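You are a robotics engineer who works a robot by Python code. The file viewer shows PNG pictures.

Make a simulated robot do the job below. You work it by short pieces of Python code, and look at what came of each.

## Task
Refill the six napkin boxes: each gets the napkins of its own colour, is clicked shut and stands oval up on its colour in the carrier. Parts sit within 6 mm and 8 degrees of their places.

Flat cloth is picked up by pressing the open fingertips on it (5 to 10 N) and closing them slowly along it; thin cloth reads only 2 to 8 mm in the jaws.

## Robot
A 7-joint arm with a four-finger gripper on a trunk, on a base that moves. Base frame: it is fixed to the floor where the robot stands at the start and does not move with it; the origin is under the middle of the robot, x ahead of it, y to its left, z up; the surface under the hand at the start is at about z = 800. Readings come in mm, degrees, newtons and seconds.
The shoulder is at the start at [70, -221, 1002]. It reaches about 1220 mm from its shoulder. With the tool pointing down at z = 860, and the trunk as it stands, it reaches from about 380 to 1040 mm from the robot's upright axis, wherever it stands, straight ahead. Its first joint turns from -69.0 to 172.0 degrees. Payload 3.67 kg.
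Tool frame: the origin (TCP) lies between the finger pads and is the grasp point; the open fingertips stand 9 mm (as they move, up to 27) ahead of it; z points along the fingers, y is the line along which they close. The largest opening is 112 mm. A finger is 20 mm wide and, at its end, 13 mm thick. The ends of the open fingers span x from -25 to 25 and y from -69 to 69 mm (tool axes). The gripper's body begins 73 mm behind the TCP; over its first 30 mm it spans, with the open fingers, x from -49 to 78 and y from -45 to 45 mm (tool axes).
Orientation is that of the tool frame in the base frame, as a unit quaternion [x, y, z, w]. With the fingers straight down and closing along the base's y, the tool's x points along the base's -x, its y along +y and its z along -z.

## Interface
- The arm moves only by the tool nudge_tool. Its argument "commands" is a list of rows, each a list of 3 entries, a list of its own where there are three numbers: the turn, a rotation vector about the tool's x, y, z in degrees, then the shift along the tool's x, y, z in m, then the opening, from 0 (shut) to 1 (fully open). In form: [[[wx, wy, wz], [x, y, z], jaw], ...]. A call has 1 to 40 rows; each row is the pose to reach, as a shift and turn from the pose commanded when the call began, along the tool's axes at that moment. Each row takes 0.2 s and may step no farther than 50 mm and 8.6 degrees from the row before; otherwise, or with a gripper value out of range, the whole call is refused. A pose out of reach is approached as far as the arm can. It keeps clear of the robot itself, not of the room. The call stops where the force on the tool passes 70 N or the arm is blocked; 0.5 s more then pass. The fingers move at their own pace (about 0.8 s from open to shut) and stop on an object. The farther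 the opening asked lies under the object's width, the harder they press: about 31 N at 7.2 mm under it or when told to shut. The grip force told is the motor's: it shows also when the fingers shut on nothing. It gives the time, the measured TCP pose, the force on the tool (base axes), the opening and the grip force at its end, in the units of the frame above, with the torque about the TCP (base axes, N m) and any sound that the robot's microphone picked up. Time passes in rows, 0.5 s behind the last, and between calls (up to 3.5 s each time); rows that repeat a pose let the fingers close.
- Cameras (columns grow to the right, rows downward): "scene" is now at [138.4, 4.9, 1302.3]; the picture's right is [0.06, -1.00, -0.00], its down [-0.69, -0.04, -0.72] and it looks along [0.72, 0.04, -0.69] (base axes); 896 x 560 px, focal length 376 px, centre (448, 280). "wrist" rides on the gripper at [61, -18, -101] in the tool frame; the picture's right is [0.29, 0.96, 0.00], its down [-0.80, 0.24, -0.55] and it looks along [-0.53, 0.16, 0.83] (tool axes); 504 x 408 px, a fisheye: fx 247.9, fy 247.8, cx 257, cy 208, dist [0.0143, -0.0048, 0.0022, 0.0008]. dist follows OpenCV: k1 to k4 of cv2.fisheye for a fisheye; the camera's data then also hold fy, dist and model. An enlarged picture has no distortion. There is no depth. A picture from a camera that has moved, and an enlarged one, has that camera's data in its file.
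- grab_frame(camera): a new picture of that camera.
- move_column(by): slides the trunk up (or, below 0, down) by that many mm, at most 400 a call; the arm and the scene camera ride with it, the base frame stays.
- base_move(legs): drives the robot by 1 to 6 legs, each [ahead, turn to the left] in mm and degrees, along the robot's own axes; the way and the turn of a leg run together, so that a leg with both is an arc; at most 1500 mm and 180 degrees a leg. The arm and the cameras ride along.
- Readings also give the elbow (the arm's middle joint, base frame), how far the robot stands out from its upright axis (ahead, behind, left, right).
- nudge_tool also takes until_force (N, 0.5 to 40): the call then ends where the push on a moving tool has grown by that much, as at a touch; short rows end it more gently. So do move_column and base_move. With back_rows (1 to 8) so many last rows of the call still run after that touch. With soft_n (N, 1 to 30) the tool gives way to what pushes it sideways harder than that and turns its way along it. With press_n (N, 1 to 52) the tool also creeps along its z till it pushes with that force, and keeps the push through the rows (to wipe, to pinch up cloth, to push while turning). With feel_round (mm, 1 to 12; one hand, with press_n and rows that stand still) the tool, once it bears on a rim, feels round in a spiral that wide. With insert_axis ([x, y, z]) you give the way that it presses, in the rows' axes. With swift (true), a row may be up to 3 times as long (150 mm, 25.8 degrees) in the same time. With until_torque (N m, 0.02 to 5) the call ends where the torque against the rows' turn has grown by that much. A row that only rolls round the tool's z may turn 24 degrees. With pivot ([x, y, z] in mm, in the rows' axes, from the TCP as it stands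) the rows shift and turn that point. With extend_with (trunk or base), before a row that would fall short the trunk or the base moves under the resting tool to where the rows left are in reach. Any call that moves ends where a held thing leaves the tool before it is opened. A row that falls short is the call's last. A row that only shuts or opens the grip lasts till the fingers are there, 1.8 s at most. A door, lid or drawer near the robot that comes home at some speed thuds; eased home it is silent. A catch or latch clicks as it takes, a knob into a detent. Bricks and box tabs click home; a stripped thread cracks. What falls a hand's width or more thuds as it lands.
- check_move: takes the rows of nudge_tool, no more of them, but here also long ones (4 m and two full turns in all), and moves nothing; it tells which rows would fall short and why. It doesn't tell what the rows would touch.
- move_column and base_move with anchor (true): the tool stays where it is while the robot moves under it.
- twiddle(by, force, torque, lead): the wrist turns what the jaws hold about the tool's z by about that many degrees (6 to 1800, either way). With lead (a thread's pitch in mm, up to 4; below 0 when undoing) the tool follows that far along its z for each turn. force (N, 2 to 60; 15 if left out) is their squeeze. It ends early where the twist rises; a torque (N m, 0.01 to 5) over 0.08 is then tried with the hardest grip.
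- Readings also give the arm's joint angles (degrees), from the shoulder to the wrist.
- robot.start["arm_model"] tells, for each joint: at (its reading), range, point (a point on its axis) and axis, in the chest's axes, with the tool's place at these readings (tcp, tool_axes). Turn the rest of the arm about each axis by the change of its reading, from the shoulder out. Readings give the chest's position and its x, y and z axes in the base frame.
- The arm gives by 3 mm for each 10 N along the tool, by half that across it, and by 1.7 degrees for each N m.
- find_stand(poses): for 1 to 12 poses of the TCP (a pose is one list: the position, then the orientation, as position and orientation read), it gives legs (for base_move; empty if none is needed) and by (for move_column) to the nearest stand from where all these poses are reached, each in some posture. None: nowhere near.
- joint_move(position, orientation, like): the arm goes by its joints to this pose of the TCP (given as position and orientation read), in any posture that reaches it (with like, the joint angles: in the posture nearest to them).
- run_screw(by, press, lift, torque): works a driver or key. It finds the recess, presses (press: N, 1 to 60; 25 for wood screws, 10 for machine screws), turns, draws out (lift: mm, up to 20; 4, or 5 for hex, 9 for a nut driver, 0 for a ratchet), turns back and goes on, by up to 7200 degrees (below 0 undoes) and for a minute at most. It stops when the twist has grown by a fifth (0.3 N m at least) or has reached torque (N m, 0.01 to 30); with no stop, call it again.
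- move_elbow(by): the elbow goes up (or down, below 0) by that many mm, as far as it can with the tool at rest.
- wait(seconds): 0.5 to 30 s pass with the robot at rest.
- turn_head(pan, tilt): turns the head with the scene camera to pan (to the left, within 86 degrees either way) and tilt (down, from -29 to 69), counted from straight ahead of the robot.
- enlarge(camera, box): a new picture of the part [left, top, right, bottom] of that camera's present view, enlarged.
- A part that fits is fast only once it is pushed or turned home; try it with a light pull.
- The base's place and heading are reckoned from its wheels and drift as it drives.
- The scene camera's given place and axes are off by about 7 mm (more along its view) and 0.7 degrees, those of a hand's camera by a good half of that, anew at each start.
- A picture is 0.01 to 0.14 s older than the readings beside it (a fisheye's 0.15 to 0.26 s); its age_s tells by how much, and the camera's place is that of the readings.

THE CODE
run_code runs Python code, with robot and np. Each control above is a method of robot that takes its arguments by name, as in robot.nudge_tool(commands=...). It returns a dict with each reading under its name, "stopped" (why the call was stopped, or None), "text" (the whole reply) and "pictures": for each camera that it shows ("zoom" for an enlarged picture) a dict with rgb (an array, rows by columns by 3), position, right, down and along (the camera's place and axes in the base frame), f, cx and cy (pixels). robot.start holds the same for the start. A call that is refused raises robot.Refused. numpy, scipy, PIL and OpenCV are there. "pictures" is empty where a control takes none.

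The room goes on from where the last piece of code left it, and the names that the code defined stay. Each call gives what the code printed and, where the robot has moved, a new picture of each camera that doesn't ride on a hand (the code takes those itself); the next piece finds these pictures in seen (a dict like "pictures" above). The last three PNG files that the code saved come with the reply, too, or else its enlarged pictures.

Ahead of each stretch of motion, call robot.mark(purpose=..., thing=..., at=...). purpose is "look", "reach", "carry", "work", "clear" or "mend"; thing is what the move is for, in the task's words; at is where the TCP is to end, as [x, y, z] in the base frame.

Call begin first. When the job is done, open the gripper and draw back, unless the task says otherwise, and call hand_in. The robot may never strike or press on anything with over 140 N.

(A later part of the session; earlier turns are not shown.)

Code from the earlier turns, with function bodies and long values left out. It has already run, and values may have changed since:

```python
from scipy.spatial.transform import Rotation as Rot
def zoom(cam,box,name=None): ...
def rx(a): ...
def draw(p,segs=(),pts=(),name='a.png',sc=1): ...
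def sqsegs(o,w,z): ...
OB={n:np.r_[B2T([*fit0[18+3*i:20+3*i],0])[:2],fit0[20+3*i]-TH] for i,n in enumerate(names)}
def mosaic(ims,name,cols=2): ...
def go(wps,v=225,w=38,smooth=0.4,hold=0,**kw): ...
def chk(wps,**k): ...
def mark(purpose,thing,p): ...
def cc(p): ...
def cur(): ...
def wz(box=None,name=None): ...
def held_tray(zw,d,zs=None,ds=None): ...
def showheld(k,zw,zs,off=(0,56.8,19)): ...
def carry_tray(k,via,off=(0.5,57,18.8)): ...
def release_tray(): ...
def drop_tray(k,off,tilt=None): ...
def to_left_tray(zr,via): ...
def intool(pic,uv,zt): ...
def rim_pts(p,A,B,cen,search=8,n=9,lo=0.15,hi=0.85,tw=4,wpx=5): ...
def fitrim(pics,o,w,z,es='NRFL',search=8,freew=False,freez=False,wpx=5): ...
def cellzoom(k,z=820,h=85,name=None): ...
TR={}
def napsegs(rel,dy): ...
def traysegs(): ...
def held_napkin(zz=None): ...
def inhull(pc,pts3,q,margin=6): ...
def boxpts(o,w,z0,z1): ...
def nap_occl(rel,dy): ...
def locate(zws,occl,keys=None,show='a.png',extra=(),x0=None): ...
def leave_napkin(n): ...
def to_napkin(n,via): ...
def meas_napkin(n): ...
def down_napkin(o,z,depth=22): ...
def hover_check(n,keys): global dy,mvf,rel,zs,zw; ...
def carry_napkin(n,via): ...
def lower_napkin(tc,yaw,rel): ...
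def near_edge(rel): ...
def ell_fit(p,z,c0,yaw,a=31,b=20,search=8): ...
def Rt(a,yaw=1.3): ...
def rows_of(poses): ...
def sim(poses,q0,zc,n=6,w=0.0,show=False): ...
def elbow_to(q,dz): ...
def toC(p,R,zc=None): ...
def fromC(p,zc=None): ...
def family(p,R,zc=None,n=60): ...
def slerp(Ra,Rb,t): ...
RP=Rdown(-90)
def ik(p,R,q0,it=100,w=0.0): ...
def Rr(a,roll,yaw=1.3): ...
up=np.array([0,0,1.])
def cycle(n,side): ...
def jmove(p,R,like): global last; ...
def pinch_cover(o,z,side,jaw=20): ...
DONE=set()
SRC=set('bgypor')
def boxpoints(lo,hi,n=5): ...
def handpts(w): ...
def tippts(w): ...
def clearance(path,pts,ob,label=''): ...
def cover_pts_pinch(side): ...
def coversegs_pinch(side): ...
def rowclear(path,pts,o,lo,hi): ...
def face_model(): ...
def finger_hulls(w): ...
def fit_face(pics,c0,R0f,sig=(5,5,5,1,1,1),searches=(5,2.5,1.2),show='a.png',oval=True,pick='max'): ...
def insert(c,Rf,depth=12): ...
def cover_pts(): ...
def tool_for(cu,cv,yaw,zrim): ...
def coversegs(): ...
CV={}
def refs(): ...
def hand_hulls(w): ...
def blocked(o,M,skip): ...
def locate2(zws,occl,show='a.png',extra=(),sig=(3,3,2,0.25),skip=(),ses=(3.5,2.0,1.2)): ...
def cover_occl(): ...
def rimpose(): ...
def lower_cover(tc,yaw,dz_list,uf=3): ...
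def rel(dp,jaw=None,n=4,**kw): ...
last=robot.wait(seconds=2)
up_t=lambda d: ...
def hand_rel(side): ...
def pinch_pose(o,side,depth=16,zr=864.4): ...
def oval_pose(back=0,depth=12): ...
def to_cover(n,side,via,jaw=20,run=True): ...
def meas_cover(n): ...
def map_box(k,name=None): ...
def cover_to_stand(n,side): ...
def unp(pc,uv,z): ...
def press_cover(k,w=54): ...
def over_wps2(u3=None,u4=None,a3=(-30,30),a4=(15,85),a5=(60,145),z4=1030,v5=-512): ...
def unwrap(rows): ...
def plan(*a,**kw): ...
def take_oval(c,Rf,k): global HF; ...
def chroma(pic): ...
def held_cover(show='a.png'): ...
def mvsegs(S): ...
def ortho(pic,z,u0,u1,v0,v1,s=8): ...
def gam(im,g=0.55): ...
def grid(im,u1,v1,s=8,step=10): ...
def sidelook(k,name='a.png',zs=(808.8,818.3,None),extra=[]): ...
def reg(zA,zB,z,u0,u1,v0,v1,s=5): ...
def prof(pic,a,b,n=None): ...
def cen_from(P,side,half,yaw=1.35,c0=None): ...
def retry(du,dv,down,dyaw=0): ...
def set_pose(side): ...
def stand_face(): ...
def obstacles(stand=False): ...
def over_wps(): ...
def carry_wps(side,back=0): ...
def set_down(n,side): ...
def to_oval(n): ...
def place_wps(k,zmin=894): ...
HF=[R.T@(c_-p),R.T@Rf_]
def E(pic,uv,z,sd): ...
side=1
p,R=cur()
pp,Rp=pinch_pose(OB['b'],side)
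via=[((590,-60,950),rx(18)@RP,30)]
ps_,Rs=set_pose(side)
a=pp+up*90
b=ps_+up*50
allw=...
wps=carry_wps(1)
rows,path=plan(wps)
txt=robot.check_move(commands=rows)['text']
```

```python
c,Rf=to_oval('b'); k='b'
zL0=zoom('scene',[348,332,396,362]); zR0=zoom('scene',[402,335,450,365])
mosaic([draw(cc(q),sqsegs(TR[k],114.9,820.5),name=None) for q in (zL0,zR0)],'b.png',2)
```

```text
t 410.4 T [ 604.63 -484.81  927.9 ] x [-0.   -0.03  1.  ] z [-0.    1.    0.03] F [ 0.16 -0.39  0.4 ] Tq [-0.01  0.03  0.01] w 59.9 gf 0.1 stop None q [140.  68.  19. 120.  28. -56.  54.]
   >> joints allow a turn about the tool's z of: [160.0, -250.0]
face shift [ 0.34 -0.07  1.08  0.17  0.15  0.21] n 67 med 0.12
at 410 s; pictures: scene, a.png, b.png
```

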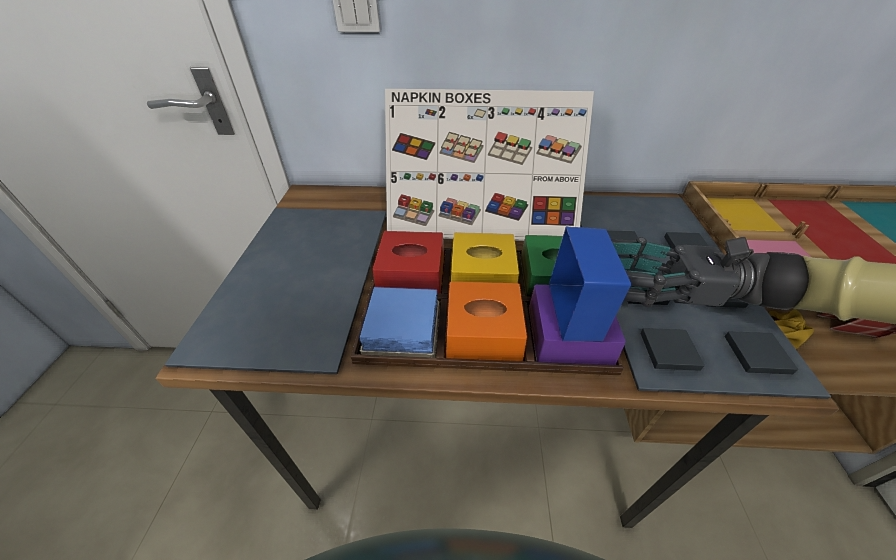

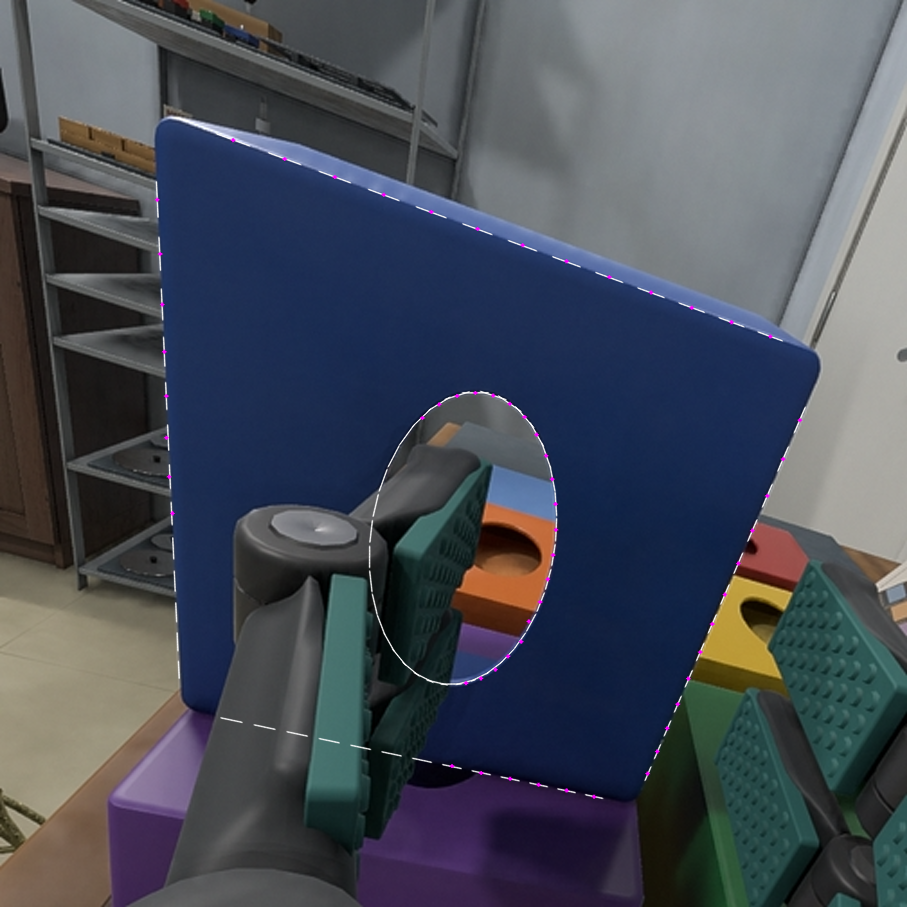

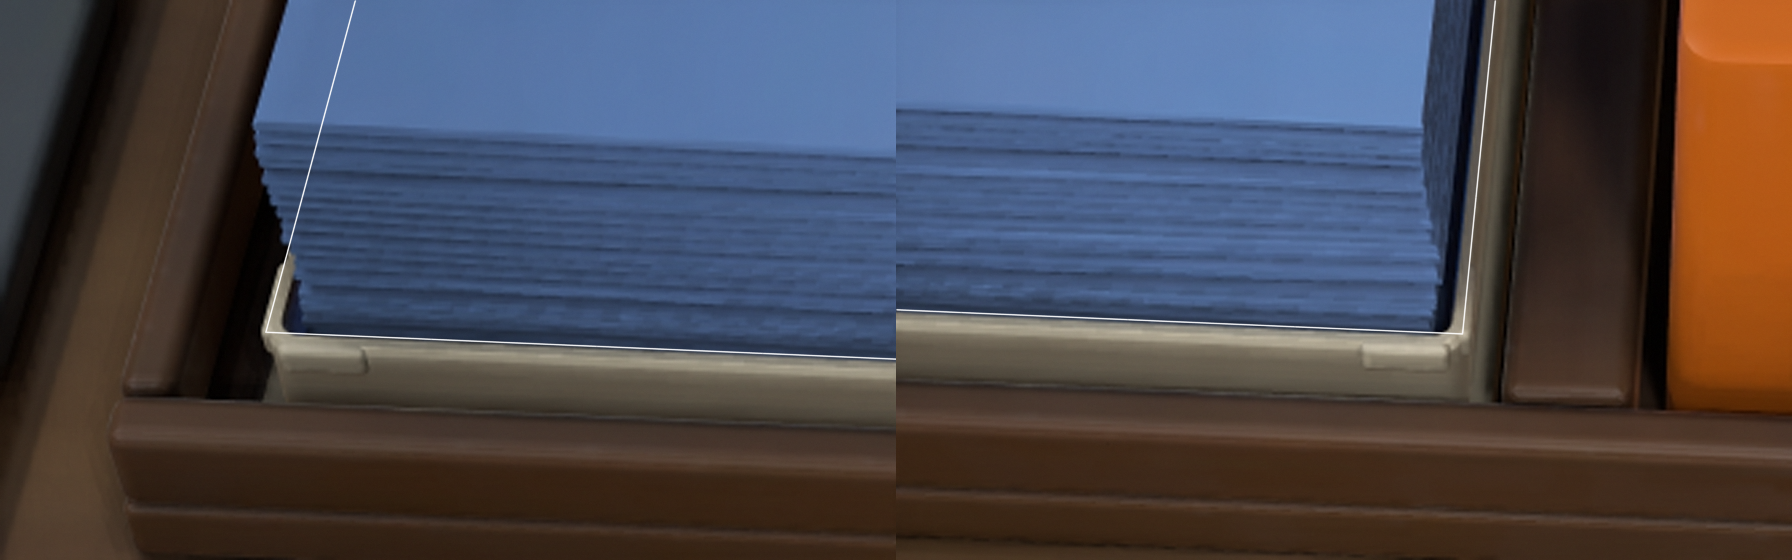

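```python
take_oval(c,Rf,k)
p,R=cur(); zw=wz([95,0,345,270]); c_,Rf_=fit_face([zw],p+R@HF[0],R@HF[1],sig=(8,8,8,4,4,3),searches=(2.5,1.2,0.7),show='a.png')
print(R.T@(c_-p),np.degrees(Rot.from_matrix(R.T@Rf_).as_rotvec()))
c0=TR['b']
for y in (100,250,380): print(y,prof(zR0,(550,y),(660,y)))
for x in (420,800): print('N',x,prof(zL0,(x,320),(x,385)))
for x in (100,420): print('N',x,prof(zR0,(x,295),(x,365)))
```

```text
t 412.4 T [ 607.01 -455.52  927.1 ] x [-0.   -0.03  1.  ] z [-0.01  1.    0.03] F [-0.09  0.8   0.2 ] Tq [-0.02  0.01 -0.01] w 58.4 gf 0.0 stop None q [137.  65.  22. 121.  31. -54.  51.]
   >> joints allow a turn about the tool's z of: [150.0, -250.0]
t 413.0 T [ 607.17 -456.14  926.9 ] x [ 0.01 -0.03  1.  ] z [-0.01  1.    0.03] F [-0.37  0.16  0.2 ] Tq [-0.05  0.01  0.02] w 46.3 gf 30.8 stop None q [137.  65.  22. 121.  31. -54.  52.]
   >> mean force: [-0.02, 0.07, 0.02]
   >> joints allow a turn about the tool's z of: [150.0, -250.0]
face shift [ 0.14  0.04  2.    0.83  0.2  -0.66] n 59 med 0.24
in hand [  0.14 -35.51  15.2 ] [ 2.3   0.21 -0.65]
cover 30 [(8, 29, 'cell b'), (16, 27, 'cell o'), (16, 27, 'cell r'), (23, 4, 'cell p')]
hand 32 [(36, 0, 'cell g'), (37, 0, 'cell p'), (44, 0, 'pedestals'), (60, 0, 'table')]
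tips 32 [(37, 0, 'cell g'), (37, 0, 'cell p'), (54, 31, 'cell b'), (64, 31, 'cell o')]
32 rows; every row is in reach
face shift [-0.01 -0.07 -0.05 -0.29 -0.26  0.12] n 59 med 0.17
[  0.12 -35.58  15.15] [ 2.01 -0.06 -0.54]
100 [([552.0, 100.0], np.float64(3.6)), ([559.0, 100.0], np.float64(4.1)), ([566.0, 100.0], np.float64(21.2)), ([579.0, 100.0], np.float64(23.3)), ([592.0, 100.0], np.float64(4.1)), ([598.0, 100.0], np.float64(4.2)), ([602.0, 100.0], np.float64(2.5)), ([605.0, 100.0], np.float64(1.7)), ([613.0, 100.0], np.float64(9.4)), ([625.0, 100.0], np.float64(2.6)), ([629.0, 100.0], np.float64(5.7)), ([632.0, 100.0], np.float64(19.3)), ([636.0, 100.0], np.float64(9.4))]
250 [([564.0, 250.0], np.float64(25.3)), ([576.0, 250.0], np.float64(9.9)), ([583.0, 250.0], np.float64(2.9)), ([587.0, 250.0], np.float64(2.1)), ([590.0, 250.0], np.float64(2.0)), ([600.0, 250.0], np.float64(7.3)), ([615.0, 250.0], np.float64(4.3)), ([619.0, 250.0], np.float64(14.7)), ([623.0, 250.0], np.float64(6.9)), ([632.0, 250.0], np.float64(1.8))]
380 [([556.0, 380.0], np.float64(2.4)), ([562.0, 380.0], np.float64(1.8)), ([590.0, 380.0], np.float64(10.4)), ([602.0, 380.0], np.float64(6.8)), ([606.0, 380.0], np.float64(16.5)), ([614.0, 380.0], np.float64(2.2)), ([621.0, 380.0], np.float64(2.4))]
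N 420 [([420.0, 326.0], np.float64(7.2)), ([420.0, 331.0], np.float64(5.4)), ([420.0, 337.0], np.float64(4.3)), ([420.0, 341.0], np.float64(29.9)), ([420.0, 349.0], np.float64(9.5)), ([420.0, 353.0], np.float64(3.9)), ([420.0, 359.0], np.float64(9.4)), ([420.0, 371.0], np.float64(2.2))]
N 800 [([800.0, 324.0], np.float64(3.0)), ([800.0, 328.0], np.float64(4.2)), ([800.0, 335.0], np.float64(4.4)), ([800.0, 346.0], np.float64(6.7)), ([800.0, 351.0], np.float64(1.8)), ([800.0, 358.0], np.float64(26.3)), ([800.0, 365.0], np.float64(11.7)), ([800.0, 369.0], np.float64(3.6)), ([800.0, 376.0], np.float64(13.3))]
N 100 [([100.0, 296.0], np.float64(11.3)), ([100.0, 302.0], np.float64(4.1)), ([100.0, 307.0], np.float64(7.7)), ([100.0, 317.0], np.float64(31.8)), ([100.0, 325.0], np.float64(13.0)), ([100.0, 329.0], np.float64(6.2)), ([100.0, 334.0], np.float64(11.8)), ([100.0, 348.0], np.float64(3.1))]
N 420 [([420.0, 299.0], np.float64(1.8)), ([420.0, 312.0], np.float64(9.4)), ([420.0, 319.0], np.float64(1.7)), ([420.0, 324.0], np.float64(9.8)), ([420.0, 331.0], np.float64(35.8)), ([420.0, 337.0], np.float64(11.1)), ([420.0, 342.0], np.float64(4.2)), ([420.0, 349.0], np.float64(14.8)), ([420.0, 359.0], np.float64(4.2))]
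at 413 s; pictures: scene, a.png
```

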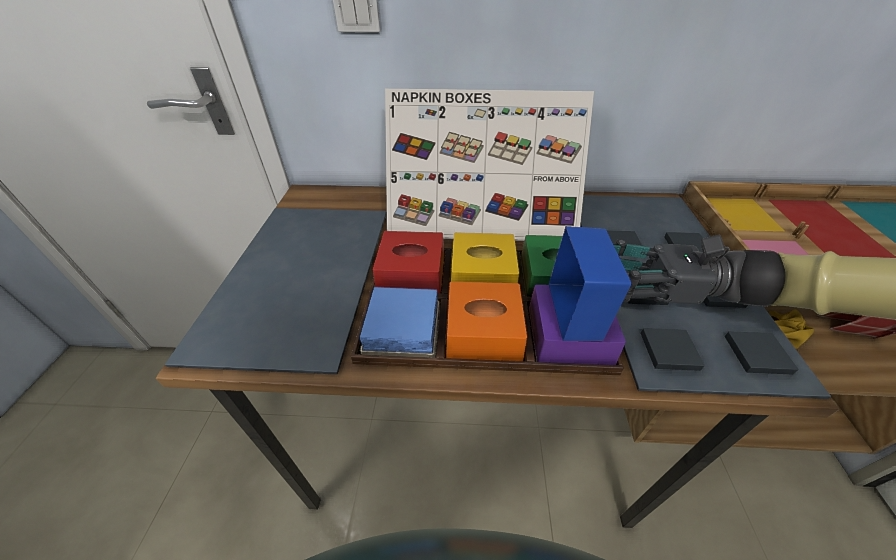

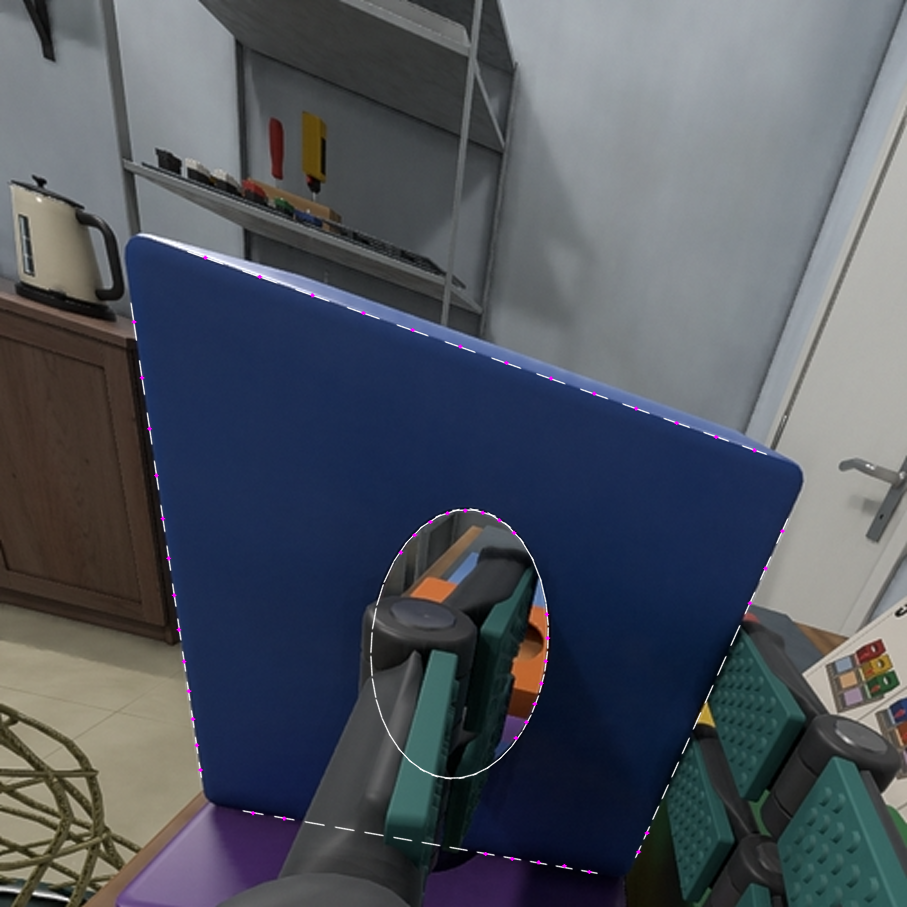

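```python
HF=[R.T@(c_-p),R.T@Rf_]
print('flange R',[E(zR0,uv,808.8,'R') for uv in ((631,100),(618,250),(605,380))],'divider',[E(zR0,uv,817.5,'R') for uv in ((636,100),(623,250))])
print('rim inner',[E(zL0,(420,341),820.5,'N'),E(zL0,(800,358),820.5,'N'),E(zR0,(100,317),820.5,'N'),E(zR0,(420,331),820.5,'N')])
mark('carry','blue box cover, oval up over the blue napkins',tool_for(*TR[k],820.5)[0]); go(place_wps(k))
zA,imsA=sidelook(k,'b.png')
zs=cellzoom(k,850,95); draw(cc(zs),coversegs()+sqsegs(TR[k],114.9,820.5),name='c.png')
zw1=wz([60,40,260,310]); zw2=wz([170,0,400,170]); xs,mvf=locate2([zw1,zw2],cover_occl(),show=None); print(rimpose()[0]-mvf([*TR[k][:2],820.5]))
```

```text
flange R [-60.59, -60.57, -60.37] divider [-61.75, -61.71]
rim inner [-57.47, -57.77, -57.87, -58.09]
t 419.8 T [ 530.08 -134.64  930.6 ] x [ 0.01 -1.    0.  ] z [-0.03 -0.   -1.  ] F [-1.13  0.16 -0.6 ] Tq [ 0.02  0.   -0.01] w 45.9 gf 30.4 stop None q [146.   7.  54. 118. -38. -53. -17.]
   >> joints allow a turn about the tool's z of: [120.0, -180.0]
rim (array([ 565.33, -134.76,  855.81]), np.float64(0.8722915499215953), array([ 0.01, -0.  , -1.  ]))
shift [ 0.35 -1.03 -1.08 -0.02] n 48 med 0.1 {'rRmax': (3, 2.7), 'rLmax': (13, 0.0), 'oLmax': (12, 0.0), 'oNmax': (6, 0.1)}
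[ 0.15  3.51 36.38]
at 420 s; pictures: scene, b.png, c.png
```

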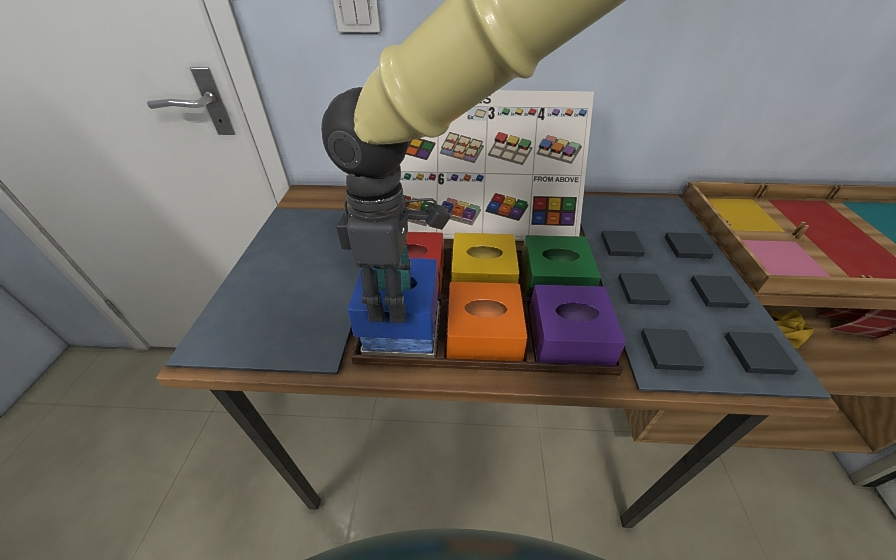

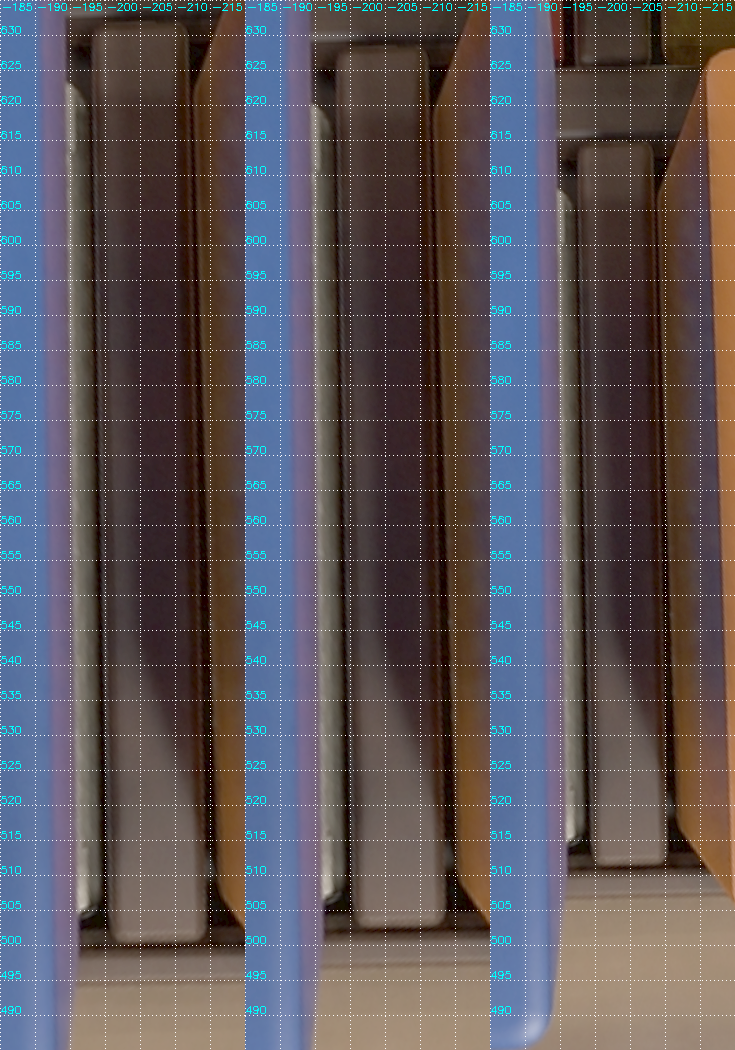

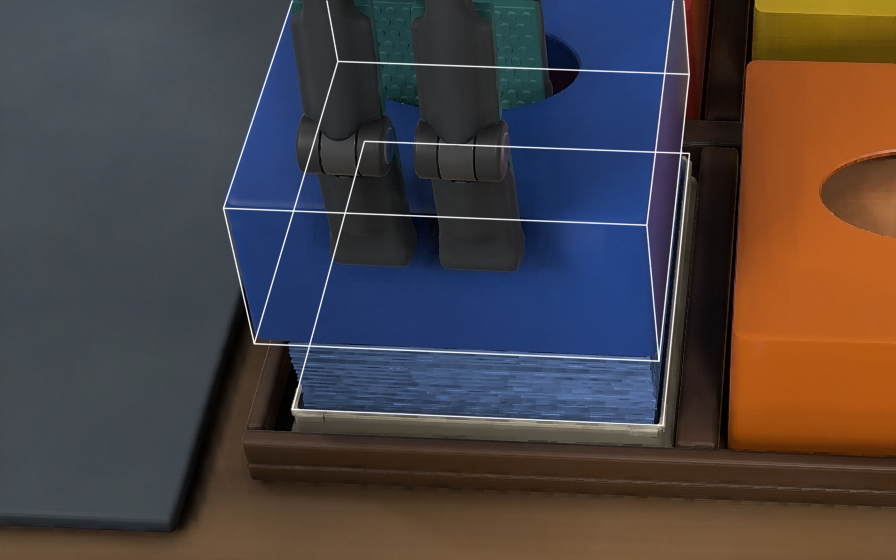

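```python
tc=np.array([565.33-2.4,-134.76-3.4,820.5]); yw=0.7
lower_cover(tc,yw,[(34,12),(25,20),(1.8,25)])
zB,imsB=sidelook(k,zs=(818.3,None),extra=[imsA[0],imsA[1]])
zL=zoom('scene',[348,332,396,362]); zR=zoom('scene',[402,335,450,365])
mosaic([draw(cc(q),coversegs()+sqsegs(TR[k],114.9,820.5),name=None) for q in (zL,zR)],'b.png',2)
zw1=wz([60,40,260,310]); zw2=wz([170,0,400,170]); xs,mvf=locate2([zw1,zw2],cover_occl(),show=None); print(rimpose()[0]-mvf([*TR[k][:2],820.5]))
for y in (100,250,320): print(y,prof(zR,(560,y),(660,y)))
for x in (420,800): print('N',x,prof(zL,(x,330),(x,410)))
for x in (100,420): print('N',x,prof(zR,(x,310),(x,390)))
```

```text
t 422.1 T [ 528.82 -139.54  895.5 ] x [ 0.01 -1.    0.  ] z [-0.04 -0.   -1.  ] F [ 0.21  0.24 -0.3 ] Tq [0.01 0.04 0.02] w 45.9 gf 30.5 stop None q [144.   6.  52. 120. -40. -49. -16.]
   >> joints allow a turn about the tool's z of: [120.0, -180.0]
rim over base rim [ 0.11 -0.97  0.31] (np.float64(0.8090372039288962), array([-0., -0., -1.]))
rim (array([ 563.04, -139.13,  820.81]), np.float64(0.8090372039288962), array([-0., -0., -1.]))
shift [ 0.98 -1.69 -3.85 -0.07] n 48 med 0.11 {'rNmax': (13, -0.0), 'rLmax': (8, -0.1), 'oLmax': (10, 0.0), 'oNmax': (5, 0.2)}
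[-2.78 -0.18  4.16]
100 [([576.0, 100.0], np.float64(2.3)), ([581.0, 100.0], np.float64(2.3)), ([591.0, 100.0], np.float64(3.3)), ([597.0, 100.0], np.float64(2.6)), ([634.0, 100.0], np.float64(11.9)), ([638.0, 100.0], np.float64(5.2)), ([641.0, 100.0], np.float64(2.5)), ([651.0, 100.0], np.float64(2.1))]
250 [([589.0, 250.0], np.float64(3.0)), ([600.0, 250.0], np.float64(4.2)), ([620.0, 250.0], np.float64(12.7)), ([624.0, 250.0], np.float64(7.3)), ([628.0, 250.0], np.float64(3.1)), ([637.0, 250.0], np.float64(2.7))]
320 [([595.0, 320.0], np.float64(3.2)), ([612.0, 320.0], np.float64(12.1)), ([618.0, 320.0], np.float64(3.6)), ([625.0, 320.0], np.float64(1.7)), ([632.0, 320.0], np.float64(2.7)), ([636.0, 320.0], np.float64(2.1))]
N 420 [([420.0, 362.0], np.float64(17.9)), ([420.0, 371.0], np.float64(3.3)), ([420.0, 395.0], np.float64(3.0)), ([420.0, 400.0], np.float64(3.3)), ([420.0, 406.0], np.float64(3.7))]
N 800 [([800.0, 379.0], np.float64(16.5)), ([800.0, 388.0], np.float64(2.8))]
N 100 [([100.0, 339.0], np.float64(20.7)), ([100.0, 346.0], np.float64(2.9)), ([100.0, 369.0], np.float64(1.8)), ([100.0, 380.0], np.float64(5.4)), ([100.0, 387.0], np.float64(7.5))]
N 420 [([420.0, 354.0], np.float64(20.0)), ([420.0, 363.0], np.float64(2.1)), ([420.0, 382.0], np.float64(2.0)), ([420.0, 386.0], np.float64(1.8))]
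at 422 s; pictures: scene, a.png, b.png
```

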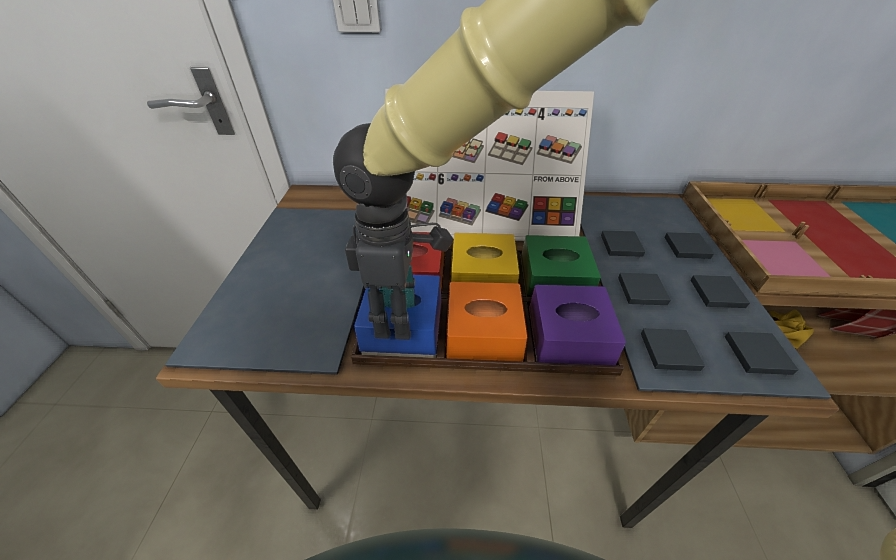

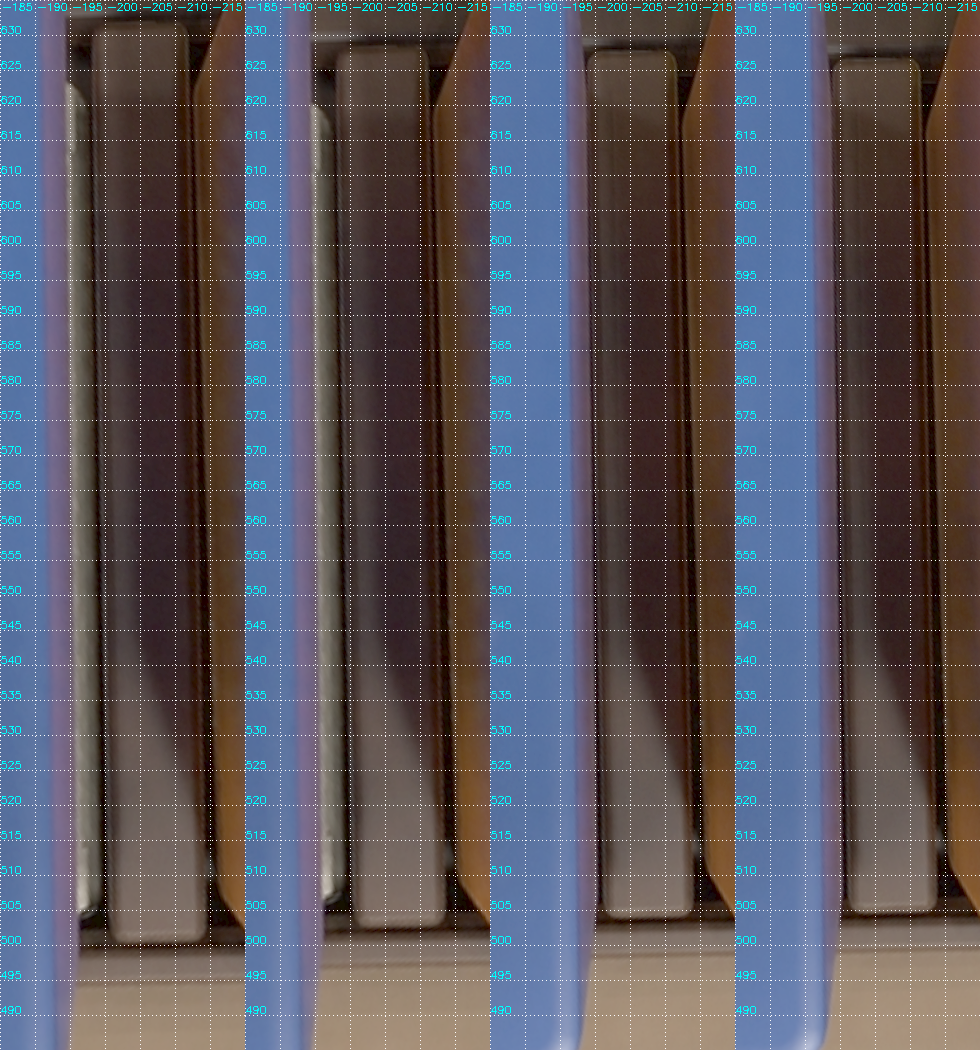

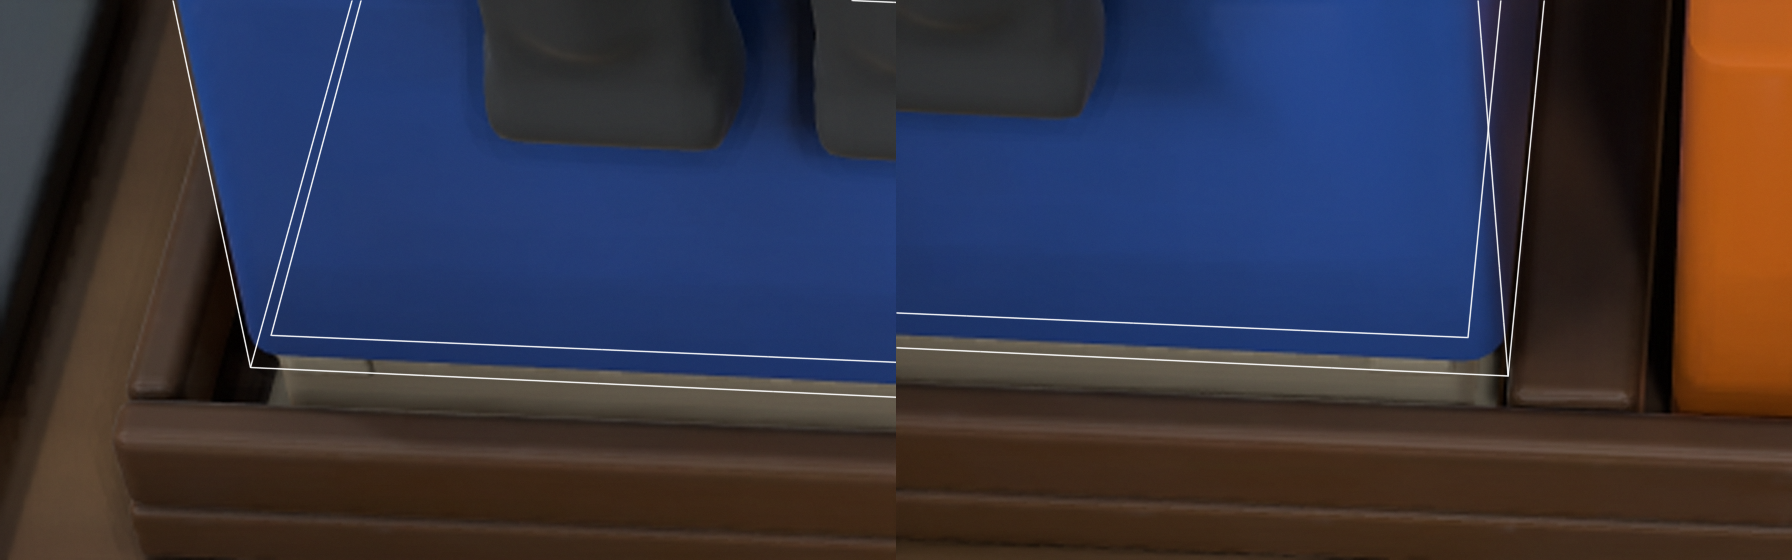

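```python
for zz in (822.5,823.5,824.5): print(zz,'R',[E(zR,uv,zz,'R') for uv in ((634,100),(620,250),(612,320))],'N',[E(zL,(420,362),zz,'N'),E(zL,(800,379),zz,'N'),E(zR,(100,339),zz,'N'),E(zR,(420,354),zz,'N')])
print(prof(zR,(590,395),(640,395)),prof(zR0,(585,392),(640,392)))
```

```text
822.5 R [-61.36, -61.23, -61.02] N [-61.0, -61.28, -61.47, -61.79]
823.5 R [-61.43, -61.3, -61.1] N [-61.7, -61.98, -62.18, -62.49]
824.5 R [-61.5, -61.37, -61.17] N [-62.41, -62.69, -62.88, -63.19]
[([592.0, 395.0], np.float64(6.7)), ([597.0, 395.0], np.float64(6.6)), ([602.0, 395.0], np.float64(5.6)), ([606.0, 395.0], np.float64(5.0)), ([611.0, 395.0], np.float64(18.4)), ([614.0, 395.0], np.float64(5.1)), ([618.0, 395.0], np.float64(6.3))] [([589.0, 392.0], np.float64(9.8)), ([597.0, 392.0], np.float64(5.5)), ([601.0, 392.0], np.float64(6.4)), ([605.0, 392.0], np.float64(18.0)), ([609.0, 392.0], np.float64(3.6)), ([614.0, 392.0], np.float64(6.1)), ([617.0, 392.0], np.float64(6.3))]
at 422 s; pictures: none, as the robot has not moved
```

```python
p,R=cur(); mark('work','blue box cover, down onto its base',p+[0.2,0.6,-14])
go([(p+[0.2,0.6,-0.5],None,None,4),(p+[0.2,0.6,-14.3],None,None,10)],smooth=0.2,until_force=6); print(rimpose())
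zL=zoom('scene',[348,332,396,362]); zR=zoom('scene',[402,335,450,365])
mosaic([draw(cc(q),coversegs()+sqsegs(TR[k],114.9,820.5),name=None) for q in (zL,zR)],'b.png',2)
```

```text
t 424.2 T [ 528.2  -137.96  883.  ] x [ 0. -1.  0.] z [-0.04 -0.   -1.  ] F [0.23 1.54 1.  ] Tq [ 0.03 -0.03  0.01] w 45.9 gf 30.2 stop None q [144.   5.  51. 120. -40. -48. -16.]
   >> joints allow a turn about the tool's z of: [120.0, -180.0]
(array([ 562.81, -138.24,  808.28]), np.float64(0.7137319917209604), array([-0., -0., -1.]))
at 424 s; pictures: scene, b.png
```

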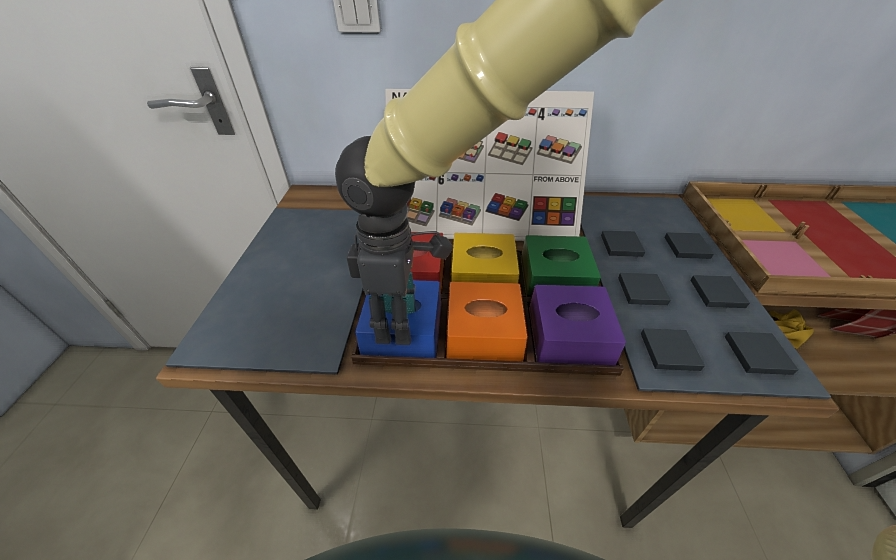

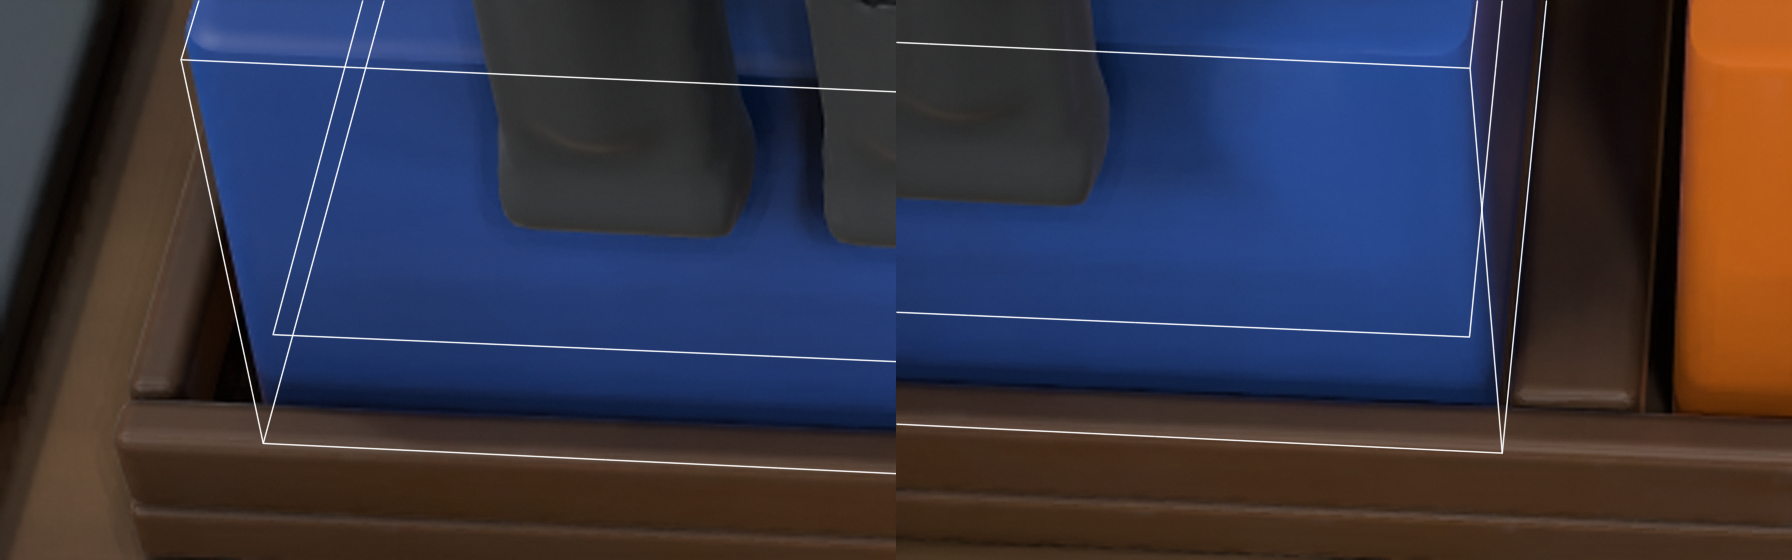

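```python
ok=press_cover('b'); print(ok)
if ok:
    DONE.add('b'); CV['b']=np.array([563.3,-137.8,0.7])
    p,R=cur(); wps=[(p+up*22,None,None,70),(p+up*70,None,85,160),(np.array([545,-40,1040]),None,112)]
    chk(wps)
```

```text
t 424.8 T [ 528.08 -138.24  881.8 ] x [ 0. -1.  0.] z [-0.04 -0.   -1.  ] F [-0.42 -0.47  0.3 ] Tq [-0.02 -0.01  0.01] w 56.4 gf 0.1 stop None q [144.   5.  51. 120. -40. -48. -16.]
   >> mean force: [0.24, 0.09, 0.59]
   >> joints allow a turn about the tool's z of: [120.0, -180.0]
t 426.5 T [ 563.78 -137.62  897.9 ] x [ 0.01 -1.    0.  ] z [ 0. -0. -1.] F [ 0.31 -0.03  0.  ] Tq [-0.02 -0.05  0.01] w 54.4 gf 0.1 stop None q [143.   5.  50. 117. -42. -50. -18.]
   >> joints allow a turn about the tool's z of: [120.0, -180.0]
t 429.2 T [ 563.8  -136.32  890.8 ] x [ 0.01 -1.   -0.  ] z [ 0.  0. -1.] F [-0.99 -0.77  3.  ] Tq [0.02 0.11 0.02] w 67.9 gf 0.6 stop stopped in row 9: the force on the tool changed by as much as was asked; the commanded pose now lies on the row's line, as far along as the tool got q [143.   5.  50. 117. -42. -49. -18.]
   >> joints allow a turn about the tool's z of: [120.0, -180.0]
   >> heard: snap
   >> stopped in row 9: the force on the tool changed by as much as was asked; the commanded pose now lies on the row's line, as far along as the tool got
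True
8 rows; every row is in reach
at 429 s; pictures: scene
```

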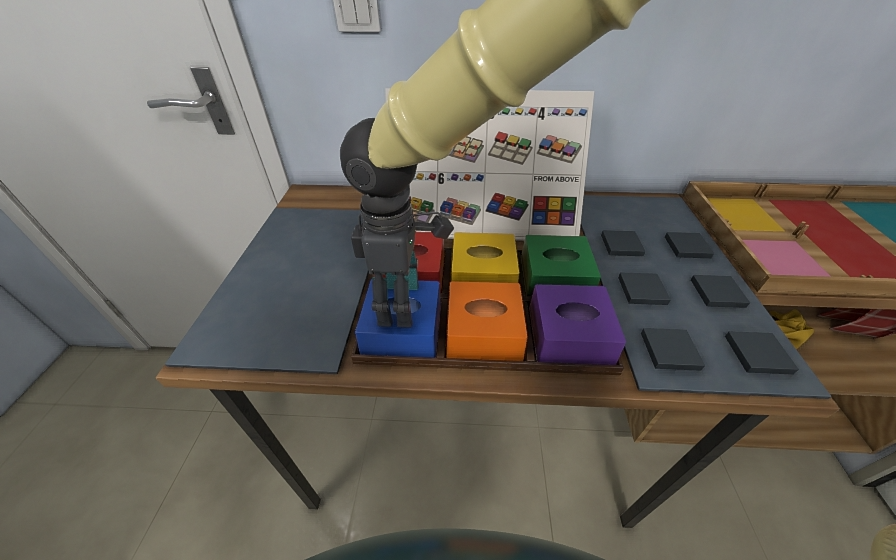

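```python
p,R=cur(); end=np.array([560,-20,1020]); mark('clear','the shut napkin boxes',end)
go([(p+up*22,None,None,70),(p+up*65,None,85,160),(end,None,112)])
mosaic([map_box(kk) for kk in 'rygbop'],'a.png',3)
zoom('scene',[335,205,655,390],'b.png'); zoom('scene',[520,165,590,235],'c.png')
```

```text
t 431.3 T [ 560.09  -20.98 1019.6 ] x [ 0.01 -1.    0.01] z [ 0.   -0.01 -1.  ] F [0.37 1.36 0.1 ] Tq [ 0.02 -0.03  0.01] w 111.6 gf 0.0 stop None q [146.  -1.  60. 101. -32. -64. -19.]
   >> joints allow a turn about the tool's z of: [90.0, -180.0]
box r [ 702.33 -133.54    1.07] off cell [-2.51 -1.28 -0.07] 0.48
box y [ 706.56 -271.88    1.25] off cell [-1.09  0.56  0.1 ] 0.37
box g [ 707.83 -410.89    1.49] off cell [-2.62  1.71  0.34] 0.46
box b [ 562.81 -137.66    0.76] off cell [-2.01 -2.58 -0.39] 0.28
box o [ 566.95 -273.98    1.76] off cell [-0.68  1.26  0.62] 0.37
box p [ 569.25 -416.2     1.68] off cell [-1.19 -0.79  0.54] 0.32
at 431 s; pictures: scene, b.png, c.png
```

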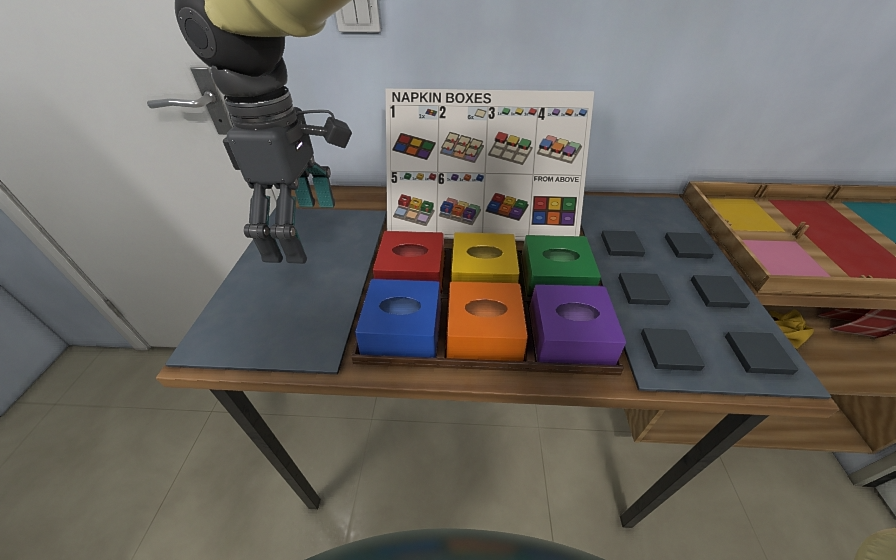

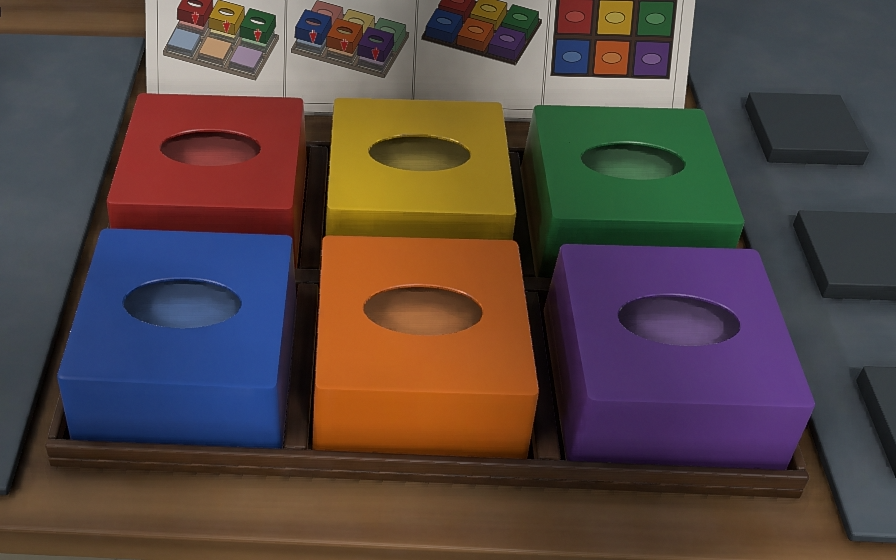

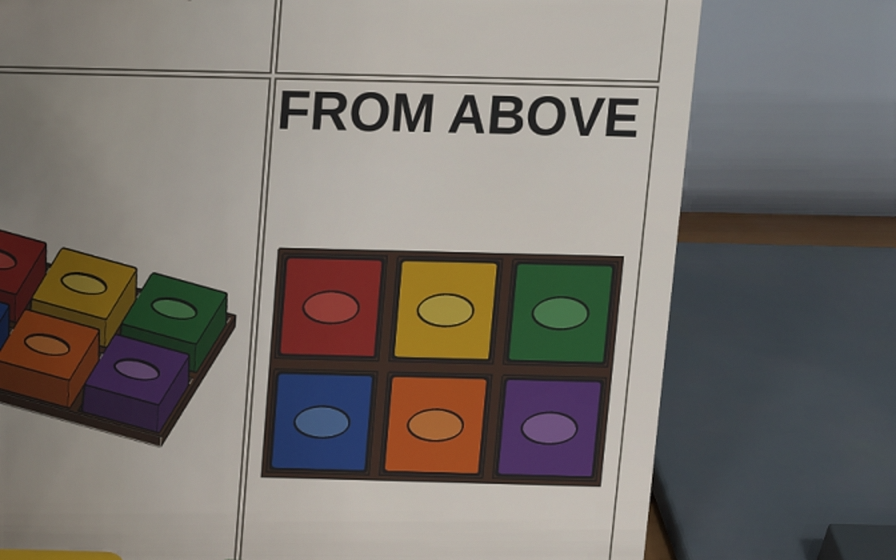

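Request:
hand_in()

```text
Handed in.
```

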